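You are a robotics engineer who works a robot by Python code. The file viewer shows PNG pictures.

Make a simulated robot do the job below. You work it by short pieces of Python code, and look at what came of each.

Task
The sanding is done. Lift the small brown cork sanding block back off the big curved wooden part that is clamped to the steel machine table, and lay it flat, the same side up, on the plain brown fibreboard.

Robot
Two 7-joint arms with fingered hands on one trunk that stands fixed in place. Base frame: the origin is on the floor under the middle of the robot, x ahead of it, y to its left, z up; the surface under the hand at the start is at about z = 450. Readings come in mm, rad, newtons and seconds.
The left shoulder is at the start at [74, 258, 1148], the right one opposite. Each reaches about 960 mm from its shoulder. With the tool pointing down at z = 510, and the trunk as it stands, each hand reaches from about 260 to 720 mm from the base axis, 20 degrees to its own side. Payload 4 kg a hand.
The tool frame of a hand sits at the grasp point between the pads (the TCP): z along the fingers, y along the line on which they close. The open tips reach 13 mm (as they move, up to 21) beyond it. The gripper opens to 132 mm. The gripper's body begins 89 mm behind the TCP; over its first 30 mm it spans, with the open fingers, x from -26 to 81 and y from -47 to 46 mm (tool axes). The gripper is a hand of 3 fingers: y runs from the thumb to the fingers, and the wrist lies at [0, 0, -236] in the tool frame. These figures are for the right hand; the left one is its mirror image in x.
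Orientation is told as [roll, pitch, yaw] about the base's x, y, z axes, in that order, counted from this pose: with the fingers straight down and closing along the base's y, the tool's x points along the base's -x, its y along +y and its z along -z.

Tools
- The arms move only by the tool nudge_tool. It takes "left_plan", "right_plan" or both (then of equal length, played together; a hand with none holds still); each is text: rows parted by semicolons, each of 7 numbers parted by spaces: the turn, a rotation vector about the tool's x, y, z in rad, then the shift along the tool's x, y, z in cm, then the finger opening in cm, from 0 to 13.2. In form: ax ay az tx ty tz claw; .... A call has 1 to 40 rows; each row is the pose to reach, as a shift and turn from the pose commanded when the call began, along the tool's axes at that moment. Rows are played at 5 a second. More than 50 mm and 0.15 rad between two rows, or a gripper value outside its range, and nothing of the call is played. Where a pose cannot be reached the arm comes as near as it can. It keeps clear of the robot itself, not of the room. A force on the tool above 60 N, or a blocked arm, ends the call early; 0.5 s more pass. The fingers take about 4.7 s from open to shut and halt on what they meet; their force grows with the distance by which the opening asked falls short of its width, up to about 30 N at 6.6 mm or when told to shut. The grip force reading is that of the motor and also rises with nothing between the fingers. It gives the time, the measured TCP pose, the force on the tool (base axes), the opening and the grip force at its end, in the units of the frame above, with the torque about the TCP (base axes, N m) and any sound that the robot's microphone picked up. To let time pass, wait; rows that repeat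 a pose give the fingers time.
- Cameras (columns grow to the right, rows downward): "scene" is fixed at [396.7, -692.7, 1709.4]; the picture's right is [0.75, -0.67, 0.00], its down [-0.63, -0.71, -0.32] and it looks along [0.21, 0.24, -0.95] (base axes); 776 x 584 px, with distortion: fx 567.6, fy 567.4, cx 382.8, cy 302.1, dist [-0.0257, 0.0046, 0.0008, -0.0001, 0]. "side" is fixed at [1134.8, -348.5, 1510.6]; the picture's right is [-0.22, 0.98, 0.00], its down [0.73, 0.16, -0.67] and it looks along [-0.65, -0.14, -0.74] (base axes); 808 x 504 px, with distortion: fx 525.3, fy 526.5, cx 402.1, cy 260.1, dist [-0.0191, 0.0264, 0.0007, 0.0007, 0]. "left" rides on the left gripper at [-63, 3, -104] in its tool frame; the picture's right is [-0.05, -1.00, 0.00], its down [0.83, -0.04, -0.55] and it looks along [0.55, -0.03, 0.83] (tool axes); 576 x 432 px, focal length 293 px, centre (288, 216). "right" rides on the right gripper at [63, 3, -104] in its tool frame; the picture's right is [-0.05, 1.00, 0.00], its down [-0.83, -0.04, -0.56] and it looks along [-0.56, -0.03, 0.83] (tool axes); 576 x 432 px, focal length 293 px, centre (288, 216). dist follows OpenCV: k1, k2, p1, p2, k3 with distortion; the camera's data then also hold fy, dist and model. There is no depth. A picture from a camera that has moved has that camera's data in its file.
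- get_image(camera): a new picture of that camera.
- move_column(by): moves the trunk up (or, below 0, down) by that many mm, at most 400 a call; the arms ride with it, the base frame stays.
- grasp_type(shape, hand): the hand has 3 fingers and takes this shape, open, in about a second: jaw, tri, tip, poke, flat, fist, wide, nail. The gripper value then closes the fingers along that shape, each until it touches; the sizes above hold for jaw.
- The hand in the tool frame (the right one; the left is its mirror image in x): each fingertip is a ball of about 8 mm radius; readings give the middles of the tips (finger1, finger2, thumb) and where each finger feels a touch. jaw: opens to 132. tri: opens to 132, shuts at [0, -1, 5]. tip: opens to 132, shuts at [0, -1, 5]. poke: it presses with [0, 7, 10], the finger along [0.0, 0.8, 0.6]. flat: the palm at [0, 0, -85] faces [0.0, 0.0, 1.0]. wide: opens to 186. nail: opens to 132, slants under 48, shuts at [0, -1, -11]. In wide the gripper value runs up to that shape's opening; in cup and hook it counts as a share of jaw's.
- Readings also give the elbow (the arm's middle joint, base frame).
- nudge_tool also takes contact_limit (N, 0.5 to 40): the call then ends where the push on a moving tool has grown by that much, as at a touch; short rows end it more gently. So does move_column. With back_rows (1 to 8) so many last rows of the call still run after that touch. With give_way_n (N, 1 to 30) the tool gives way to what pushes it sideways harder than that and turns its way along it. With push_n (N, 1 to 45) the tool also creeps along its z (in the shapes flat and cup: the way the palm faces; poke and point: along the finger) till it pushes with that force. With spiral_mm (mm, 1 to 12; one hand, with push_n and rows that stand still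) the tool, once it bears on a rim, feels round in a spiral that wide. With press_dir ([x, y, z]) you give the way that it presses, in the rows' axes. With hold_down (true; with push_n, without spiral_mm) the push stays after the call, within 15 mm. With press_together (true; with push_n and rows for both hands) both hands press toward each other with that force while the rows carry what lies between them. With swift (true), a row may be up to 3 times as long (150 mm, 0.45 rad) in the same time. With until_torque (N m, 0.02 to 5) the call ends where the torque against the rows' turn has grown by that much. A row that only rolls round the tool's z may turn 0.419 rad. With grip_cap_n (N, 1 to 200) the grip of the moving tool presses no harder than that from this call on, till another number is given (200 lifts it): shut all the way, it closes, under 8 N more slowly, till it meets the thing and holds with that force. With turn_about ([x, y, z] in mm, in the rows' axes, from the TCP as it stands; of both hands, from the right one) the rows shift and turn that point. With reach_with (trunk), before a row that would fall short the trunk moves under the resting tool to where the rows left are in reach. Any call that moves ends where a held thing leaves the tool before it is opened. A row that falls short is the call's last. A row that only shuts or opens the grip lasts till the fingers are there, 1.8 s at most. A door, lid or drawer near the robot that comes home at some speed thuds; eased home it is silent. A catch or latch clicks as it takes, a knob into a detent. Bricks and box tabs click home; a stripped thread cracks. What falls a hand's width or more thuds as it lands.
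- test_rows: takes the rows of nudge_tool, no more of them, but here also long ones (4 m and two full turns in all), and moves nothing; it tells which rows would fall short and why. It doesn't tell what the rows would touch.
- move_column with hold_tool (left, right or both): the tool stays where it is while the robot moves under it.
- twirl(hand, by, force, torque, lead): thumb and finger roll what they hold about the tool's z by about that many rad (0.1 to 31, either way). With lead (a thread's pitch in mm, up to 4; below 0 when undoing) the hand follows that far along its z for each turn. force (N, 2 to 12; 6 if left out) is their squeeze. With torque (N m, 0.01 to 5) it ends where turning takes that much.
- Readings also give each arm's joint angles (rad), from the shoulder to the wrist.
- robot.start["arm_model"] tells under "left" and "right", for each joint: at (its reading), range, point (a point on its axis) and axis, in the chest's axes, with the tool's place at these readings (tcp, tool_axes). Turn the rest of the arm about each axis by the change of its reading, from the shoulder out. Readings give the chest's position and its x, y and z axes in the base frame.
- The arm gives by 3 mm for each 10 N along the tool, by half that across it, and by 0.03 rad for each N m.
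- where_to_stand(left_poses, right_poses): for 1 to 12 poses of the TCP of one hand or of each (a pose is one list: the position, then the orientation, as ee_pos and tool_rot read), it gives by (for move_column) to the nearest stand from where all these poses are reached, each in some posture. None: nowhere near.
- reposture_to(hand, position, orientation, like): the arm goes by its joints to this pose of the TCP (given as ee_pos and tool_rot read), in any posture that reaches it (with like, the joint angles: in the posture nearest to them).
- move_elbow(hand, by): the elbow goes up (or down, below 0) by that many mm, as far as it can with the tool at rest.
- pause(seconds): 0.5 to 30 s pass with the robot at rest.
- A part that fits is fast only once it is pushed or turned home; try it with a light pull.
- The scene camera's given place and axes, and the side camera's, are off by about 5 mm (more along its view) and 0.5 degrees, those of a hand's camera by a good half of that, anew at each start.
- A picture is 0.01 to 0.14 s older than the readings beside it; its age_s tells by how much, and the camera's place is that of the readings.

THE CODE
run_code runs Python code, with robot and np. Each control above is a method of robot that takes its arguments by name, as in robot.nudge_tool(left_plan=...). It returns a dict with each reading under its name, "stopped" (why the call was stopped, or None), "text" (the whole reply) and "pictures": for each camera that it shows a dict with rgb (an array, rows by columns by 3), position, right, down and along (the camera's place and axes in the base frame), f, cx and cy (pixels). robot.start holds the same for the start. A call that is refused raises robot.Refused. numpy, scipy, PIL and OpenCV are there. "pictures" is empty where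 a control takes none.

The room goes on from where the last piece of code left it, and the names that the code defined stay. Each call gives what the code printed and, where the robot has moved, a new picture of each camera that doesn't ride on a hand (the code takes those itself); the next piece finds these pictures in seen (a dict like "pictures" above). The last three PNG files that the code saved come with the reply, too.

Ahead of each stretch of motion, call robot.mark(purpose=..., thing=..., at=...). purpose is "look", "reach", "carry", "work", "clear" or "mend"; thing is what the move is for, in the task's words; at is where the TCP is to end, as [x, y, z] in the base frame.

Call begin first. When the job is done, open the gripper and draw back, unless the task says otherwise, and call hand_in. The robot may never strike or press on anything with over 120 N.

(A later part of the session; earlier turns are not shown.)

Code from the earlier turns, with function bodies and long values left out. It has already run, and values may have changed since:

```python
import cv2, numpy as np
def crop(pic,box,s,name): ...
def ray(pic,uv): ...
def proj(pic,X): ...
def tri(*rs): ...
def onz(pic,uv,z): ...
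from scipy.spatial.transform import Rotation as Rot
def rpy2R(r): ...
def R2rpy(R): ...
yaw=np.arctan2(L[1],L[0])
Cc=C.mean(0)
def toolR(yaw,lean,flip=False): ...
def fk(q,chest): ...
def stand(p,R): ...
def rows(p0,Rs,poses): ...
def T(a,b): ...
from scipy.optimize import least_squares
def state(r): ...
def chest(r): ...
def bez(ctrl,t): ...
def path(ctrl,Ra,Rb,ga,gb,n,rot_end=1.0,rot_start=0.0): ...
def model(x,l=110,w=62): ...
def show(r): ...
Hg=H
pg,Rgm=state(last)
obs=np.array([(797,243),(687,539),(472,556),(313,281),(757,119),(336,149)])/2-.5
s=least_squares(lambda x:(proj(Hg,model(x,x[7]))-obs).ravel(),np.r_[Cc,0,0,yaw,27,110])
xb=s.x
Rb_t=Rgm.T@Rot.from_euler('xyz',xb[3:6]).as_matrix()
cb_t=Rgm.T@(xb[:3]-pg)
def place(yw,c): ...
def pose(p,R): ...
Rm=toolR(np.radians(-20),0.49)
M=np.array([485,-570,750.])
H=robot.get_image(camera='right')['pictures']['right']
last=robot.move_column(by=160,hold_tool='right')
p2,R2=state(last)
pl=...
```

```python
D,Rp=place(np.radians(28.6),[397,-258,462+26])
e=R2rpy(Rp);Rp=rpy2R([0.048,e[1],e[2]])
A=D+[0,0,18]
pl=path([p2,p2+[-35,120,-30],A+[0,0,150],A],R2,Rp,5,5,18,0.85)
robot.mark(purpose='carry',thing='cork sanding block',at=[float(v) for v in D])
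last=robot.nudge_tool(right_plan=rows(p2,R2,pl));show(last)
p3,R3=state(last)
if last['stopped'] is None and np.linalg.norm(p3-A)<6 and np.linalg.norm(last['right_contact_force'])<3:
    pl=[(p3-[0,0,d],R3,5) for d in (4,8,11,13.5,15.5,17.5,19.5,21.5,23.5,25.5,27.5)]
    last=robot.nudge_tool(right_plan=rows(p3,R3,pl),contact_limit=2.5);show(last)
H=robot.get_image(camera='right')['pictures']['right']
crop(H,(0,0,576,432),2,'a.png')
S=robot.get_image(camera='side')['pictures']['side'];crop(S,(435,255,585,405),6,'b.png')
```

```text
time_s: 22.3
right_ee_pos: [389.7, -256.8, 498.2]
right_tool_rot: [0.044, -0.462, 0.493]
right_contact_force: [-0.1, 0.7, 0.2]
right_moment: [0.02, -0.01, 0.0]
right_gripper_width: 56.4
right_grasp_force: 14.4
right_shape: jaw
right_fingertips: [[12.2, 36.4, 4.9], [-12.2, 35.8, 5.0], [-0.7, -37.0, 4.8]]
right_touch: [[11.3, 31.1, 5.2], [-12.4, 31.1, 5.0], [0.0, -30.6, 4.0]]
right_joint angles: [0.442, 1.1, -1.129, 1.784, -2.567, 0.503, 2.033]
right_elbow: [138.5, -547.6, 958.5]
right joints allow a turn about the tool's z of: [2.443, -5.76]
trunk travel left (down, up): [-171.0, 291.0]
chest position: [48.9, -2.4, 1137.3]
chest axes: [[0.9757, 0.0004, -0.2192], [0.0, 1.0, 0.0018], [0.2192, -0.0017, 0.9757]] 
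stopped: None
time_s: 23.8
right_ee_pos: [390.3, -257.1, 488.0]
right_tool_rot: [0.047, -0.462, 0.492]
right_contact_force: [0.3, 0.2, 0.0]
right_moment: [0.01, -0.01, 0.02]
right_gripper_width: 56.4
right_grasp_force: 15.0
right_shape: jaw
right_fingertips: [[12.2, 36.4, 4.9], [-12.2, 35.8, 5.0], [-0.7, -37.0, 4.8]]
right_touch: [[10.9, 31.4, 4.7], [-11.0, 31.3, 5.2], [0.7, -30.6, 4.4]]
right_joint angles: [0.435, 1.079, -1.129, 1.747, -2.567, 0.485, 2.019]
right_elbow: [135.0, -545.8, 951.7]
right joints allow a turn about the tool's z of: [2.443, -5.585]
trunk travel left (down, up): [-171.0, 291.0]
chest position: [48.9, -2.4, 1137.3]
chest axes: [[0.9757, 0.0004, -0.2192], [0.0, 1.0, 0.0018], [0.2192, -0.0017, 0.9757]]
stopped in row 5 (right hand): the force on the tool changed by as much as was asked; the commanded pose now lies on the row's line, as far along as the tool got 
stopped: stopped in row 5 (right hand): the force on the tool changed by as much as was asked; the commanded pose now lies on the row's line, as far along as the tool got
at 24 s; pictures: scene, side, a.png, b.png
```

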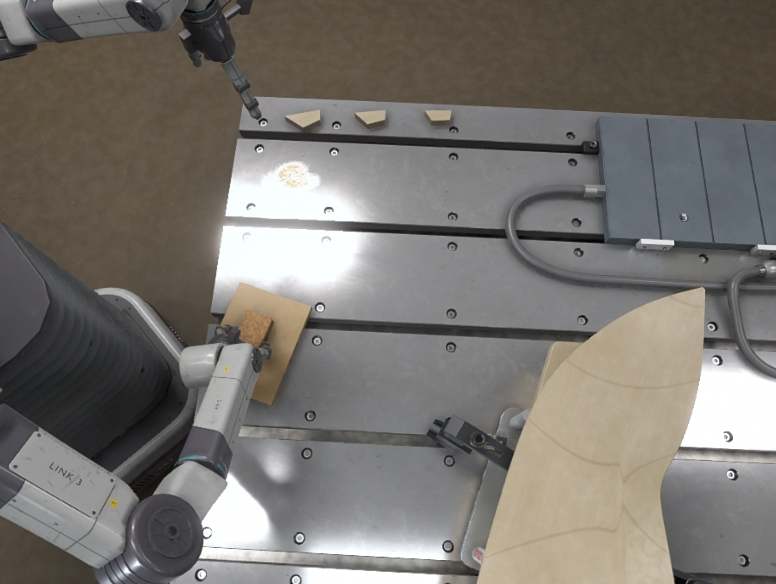

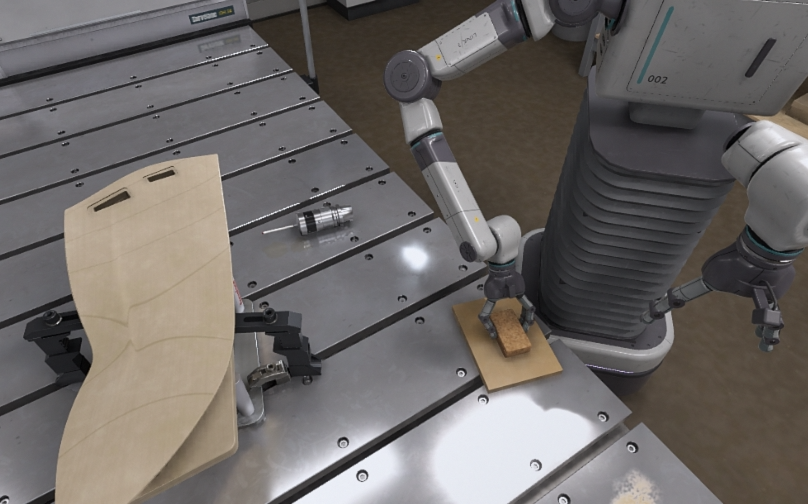

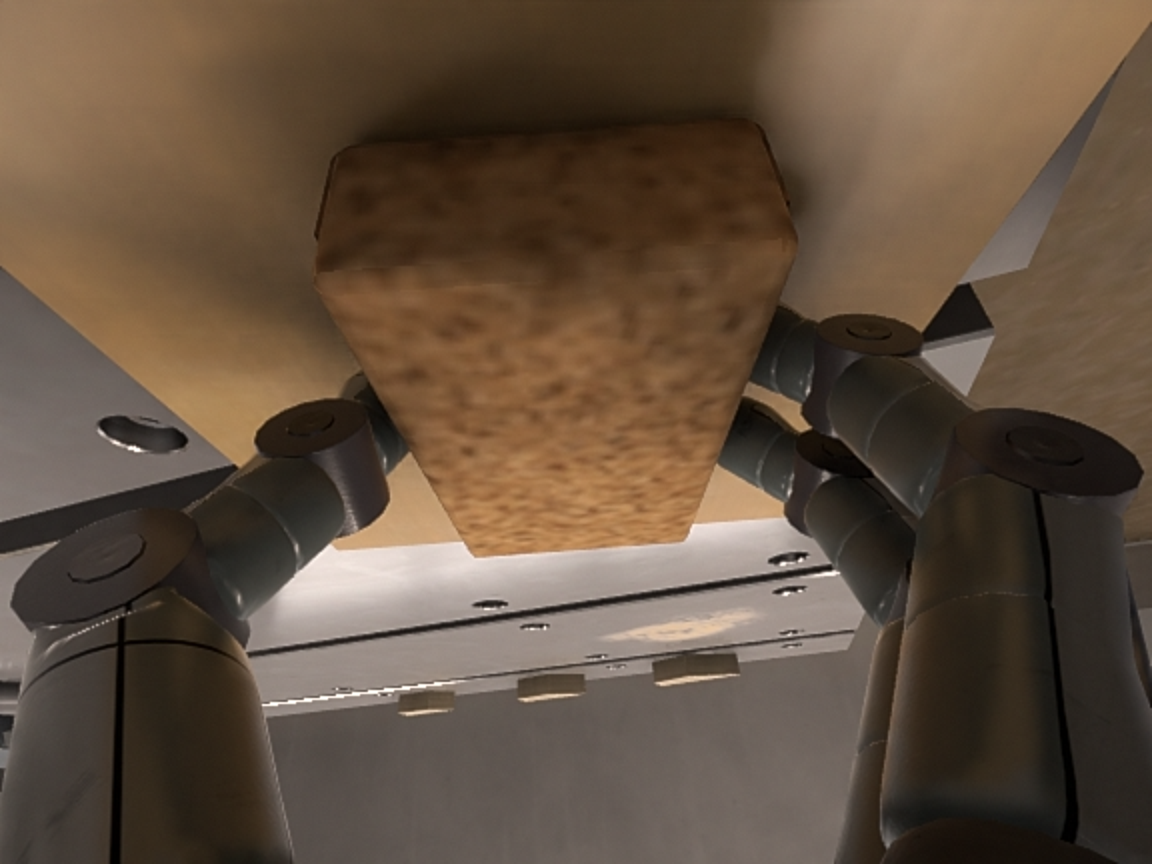

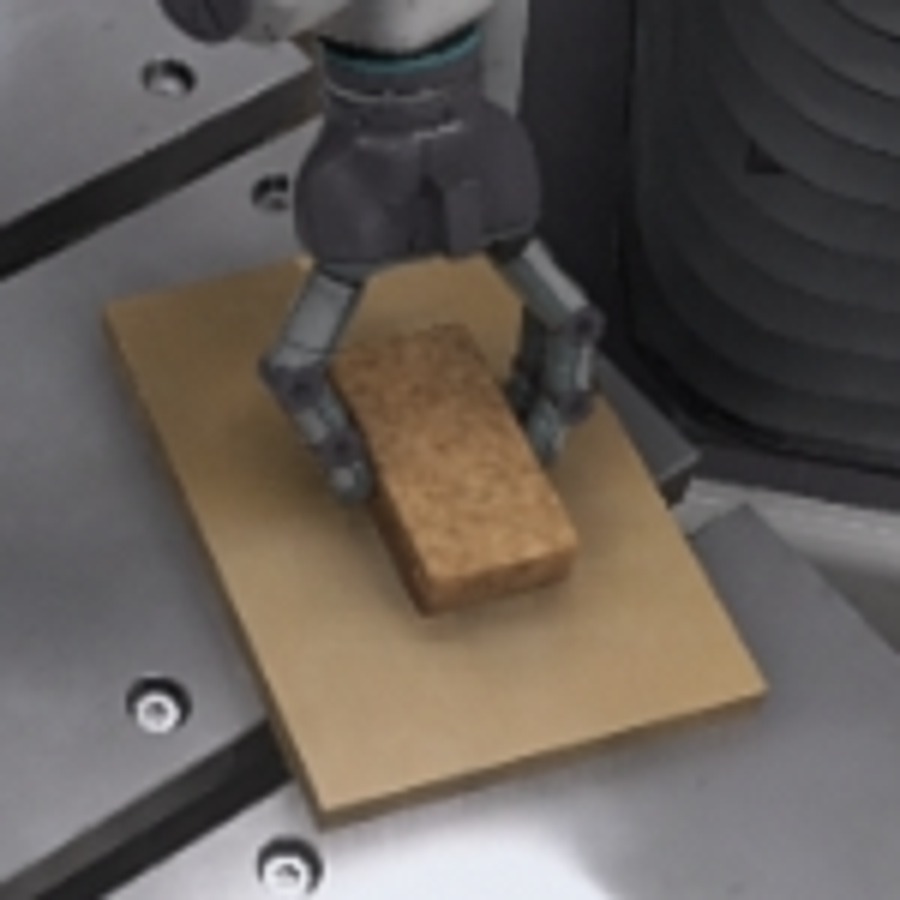

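```python
p4,R4=state(last)
n=np.array([-np.sin(np.radians(28.6)),np.cos(np.radians(28.6)),0])
for z in (460,463,466,468,470,472):
    l=[onz(H,np.array(uv)/2-.5,z)@n for uv in ((0,267),(235,464),(337,549))]
    rr=[onz(H,np.array(uv)/2-.5,z)@n for uv in ((1118,66),(925,330))]
    print(z,np.array(l),np.array(rr),np.mean(rr)-np.mean(l[:2]))
print('block top',p4+R4@cb_t,'bottom',(p4+R4@cb_t)[2]-xb[6])
F=[robot.get_image(camera='right').get('right_contact_force') for _ in range(6)];print(F)
```

```text
460 [-524.725 -524.712 -524.451] [-323.315 -322.902] 201.61005942613644
463 [-521.164 -521.151 -520.898] [-326.279 -325.879] 195.07841603220106
466 [-517.602 -517.59  -517.345] [-329.243 -328.856] 188.54677263826585
468 [-515.228 -515.216 -514.977] [-331.218 -330.84 ] 184.1923437089755
470 [-512.853 -512.842 -512.609] [-333.194 -332.825] 179.83791477968543
472 [-510.479 -510.467 -510.24 ] [-335.17 -334.81] 175.48348585039525
block top [ 397.226 -255.613  497.206] bottom 471.0566121206543
[None, None, None, None, None, None]
at 24 s; pictures: none, as the robot has not moved
```

```python
E=p4+[0,-10,150]
pl=[(p4,R4,8.2)]+path([p4,p4+[0,0,80],E],R4,R4,8.4,10.5,10)
txt=rows(p4,R4,pl)
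t=robot.test_rows(right_plan=txt);print(t['text'])
if 'every row' in t['text']:
    robot.mark(purpose='clear',thing='cork sanding block',at=[float(v) for v in E])
    last=robot.nudge_tool(right_plan=txt);show(last)
H=robot.get_image(camera='right')['pictures']['right']
crop(H,(0,0,576,432),2,'a.png')
S=robot.get_image(camera='side')['pictures']['side'];crop(S,(435,255,585,405),6,'b.png')
```

```text
every row is in reach
right fingertips at the last pose, as now bent (base frame): [[364.0, -241.0, 630.0], [383.0, -230.0, 641.0], [409.0, -299.0, 633.0]]
time_s: 27.5
right_ee_pos: [388.5, -267.3, 637.9]
right_tool_rot: [0.045, -0.463, 0.493]
right_contact_force: [-0.3, 0.2, 0.2]
right_moment: [0.0, 0.02, 0.02]
right_gripper_width: 105.1
right_grasp_force: 0.1
right_shape: jaw
right_fingertips: [[11.6, 60.2, 5.1], [-12.0, 60.5, 6.6], [0.8, -63.0, 5.0]]
right_joint angles: [0.456, 1.395, -0.988, 2.159, -2.384, 0.648, 2.051]
right_elbow: [117.5, -586.8, 1048.5]
right joints allow a turn about the tool's z of: [1.047, -5.236]
trunk travel left (down, up): [-171.0, 291.0]
chest position: [48.7, -2.5, 1137.3]
chest axes: [[0.9757, 0.0004, -0.2191], [0.0, 1.0, 0.0019], [0.2191, -0.0018, 0.9757]] 
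stopped: None
at 28 s; pictures: scene, side, a.png, b.png
```

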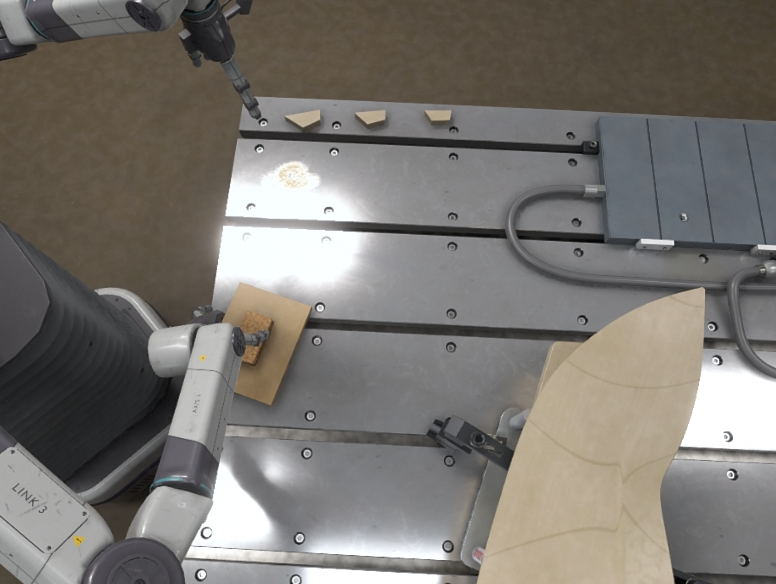

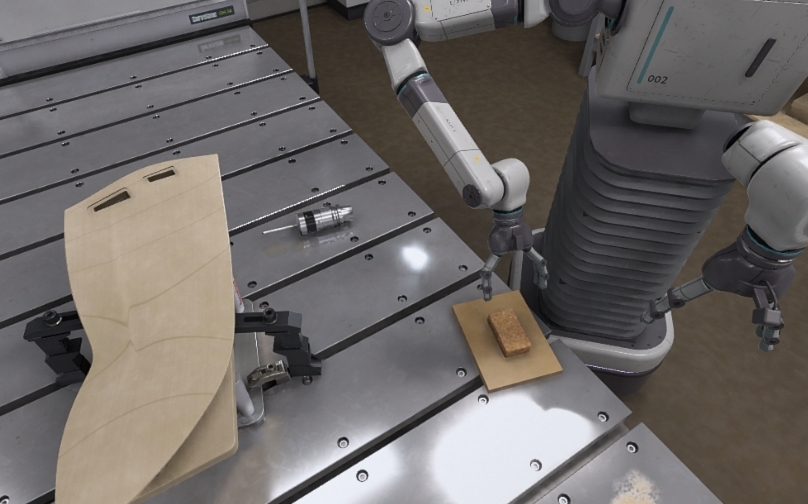

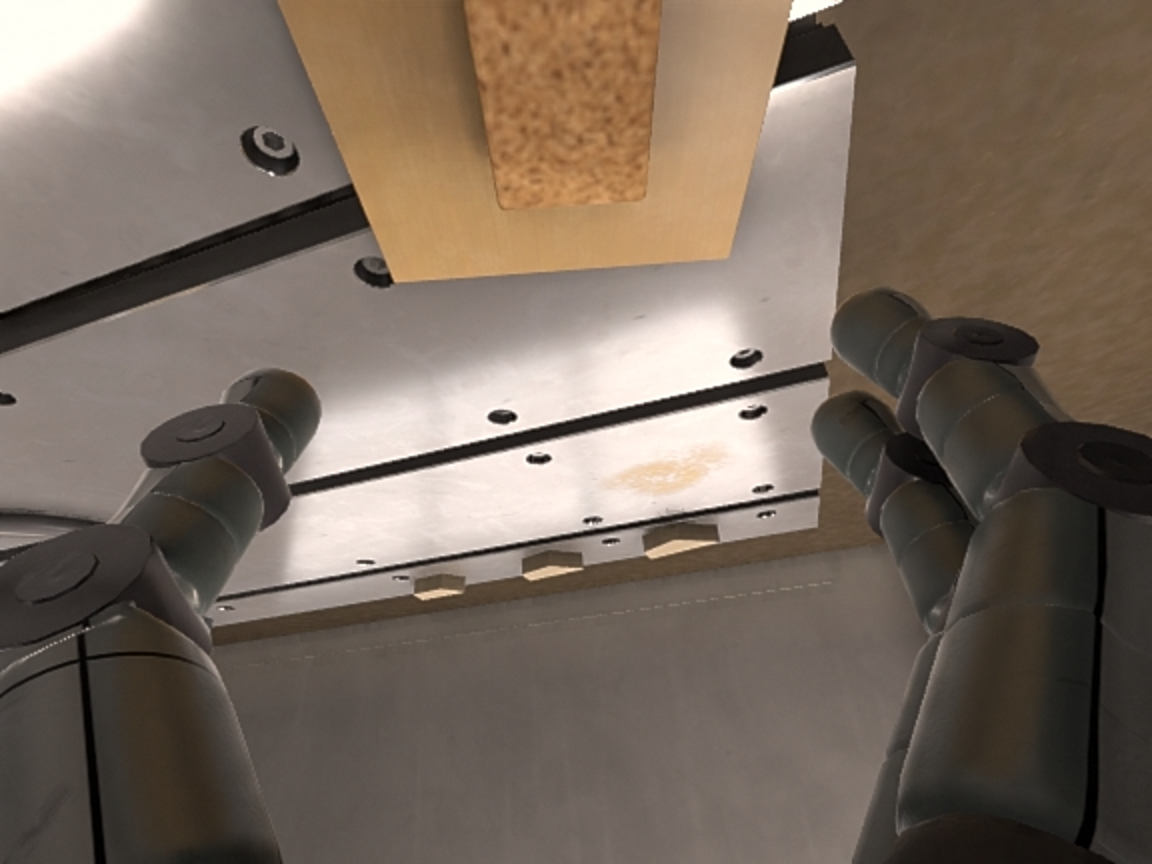

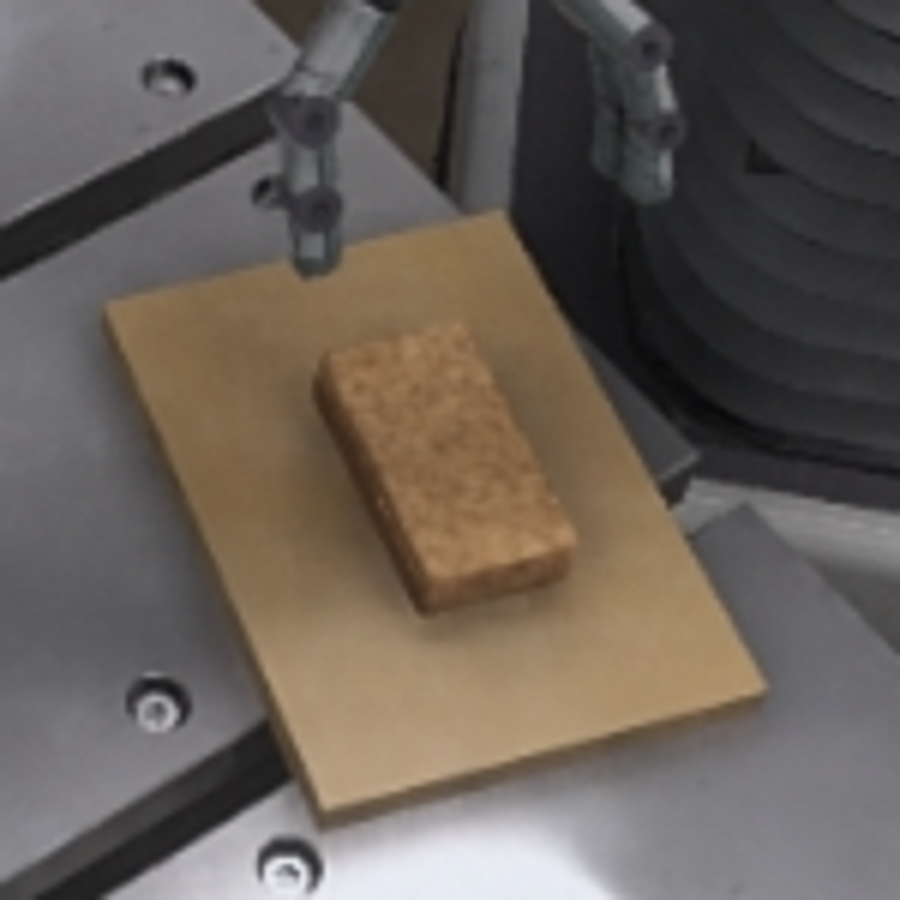

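Request:
hand_in()

```text
Handed in.
```

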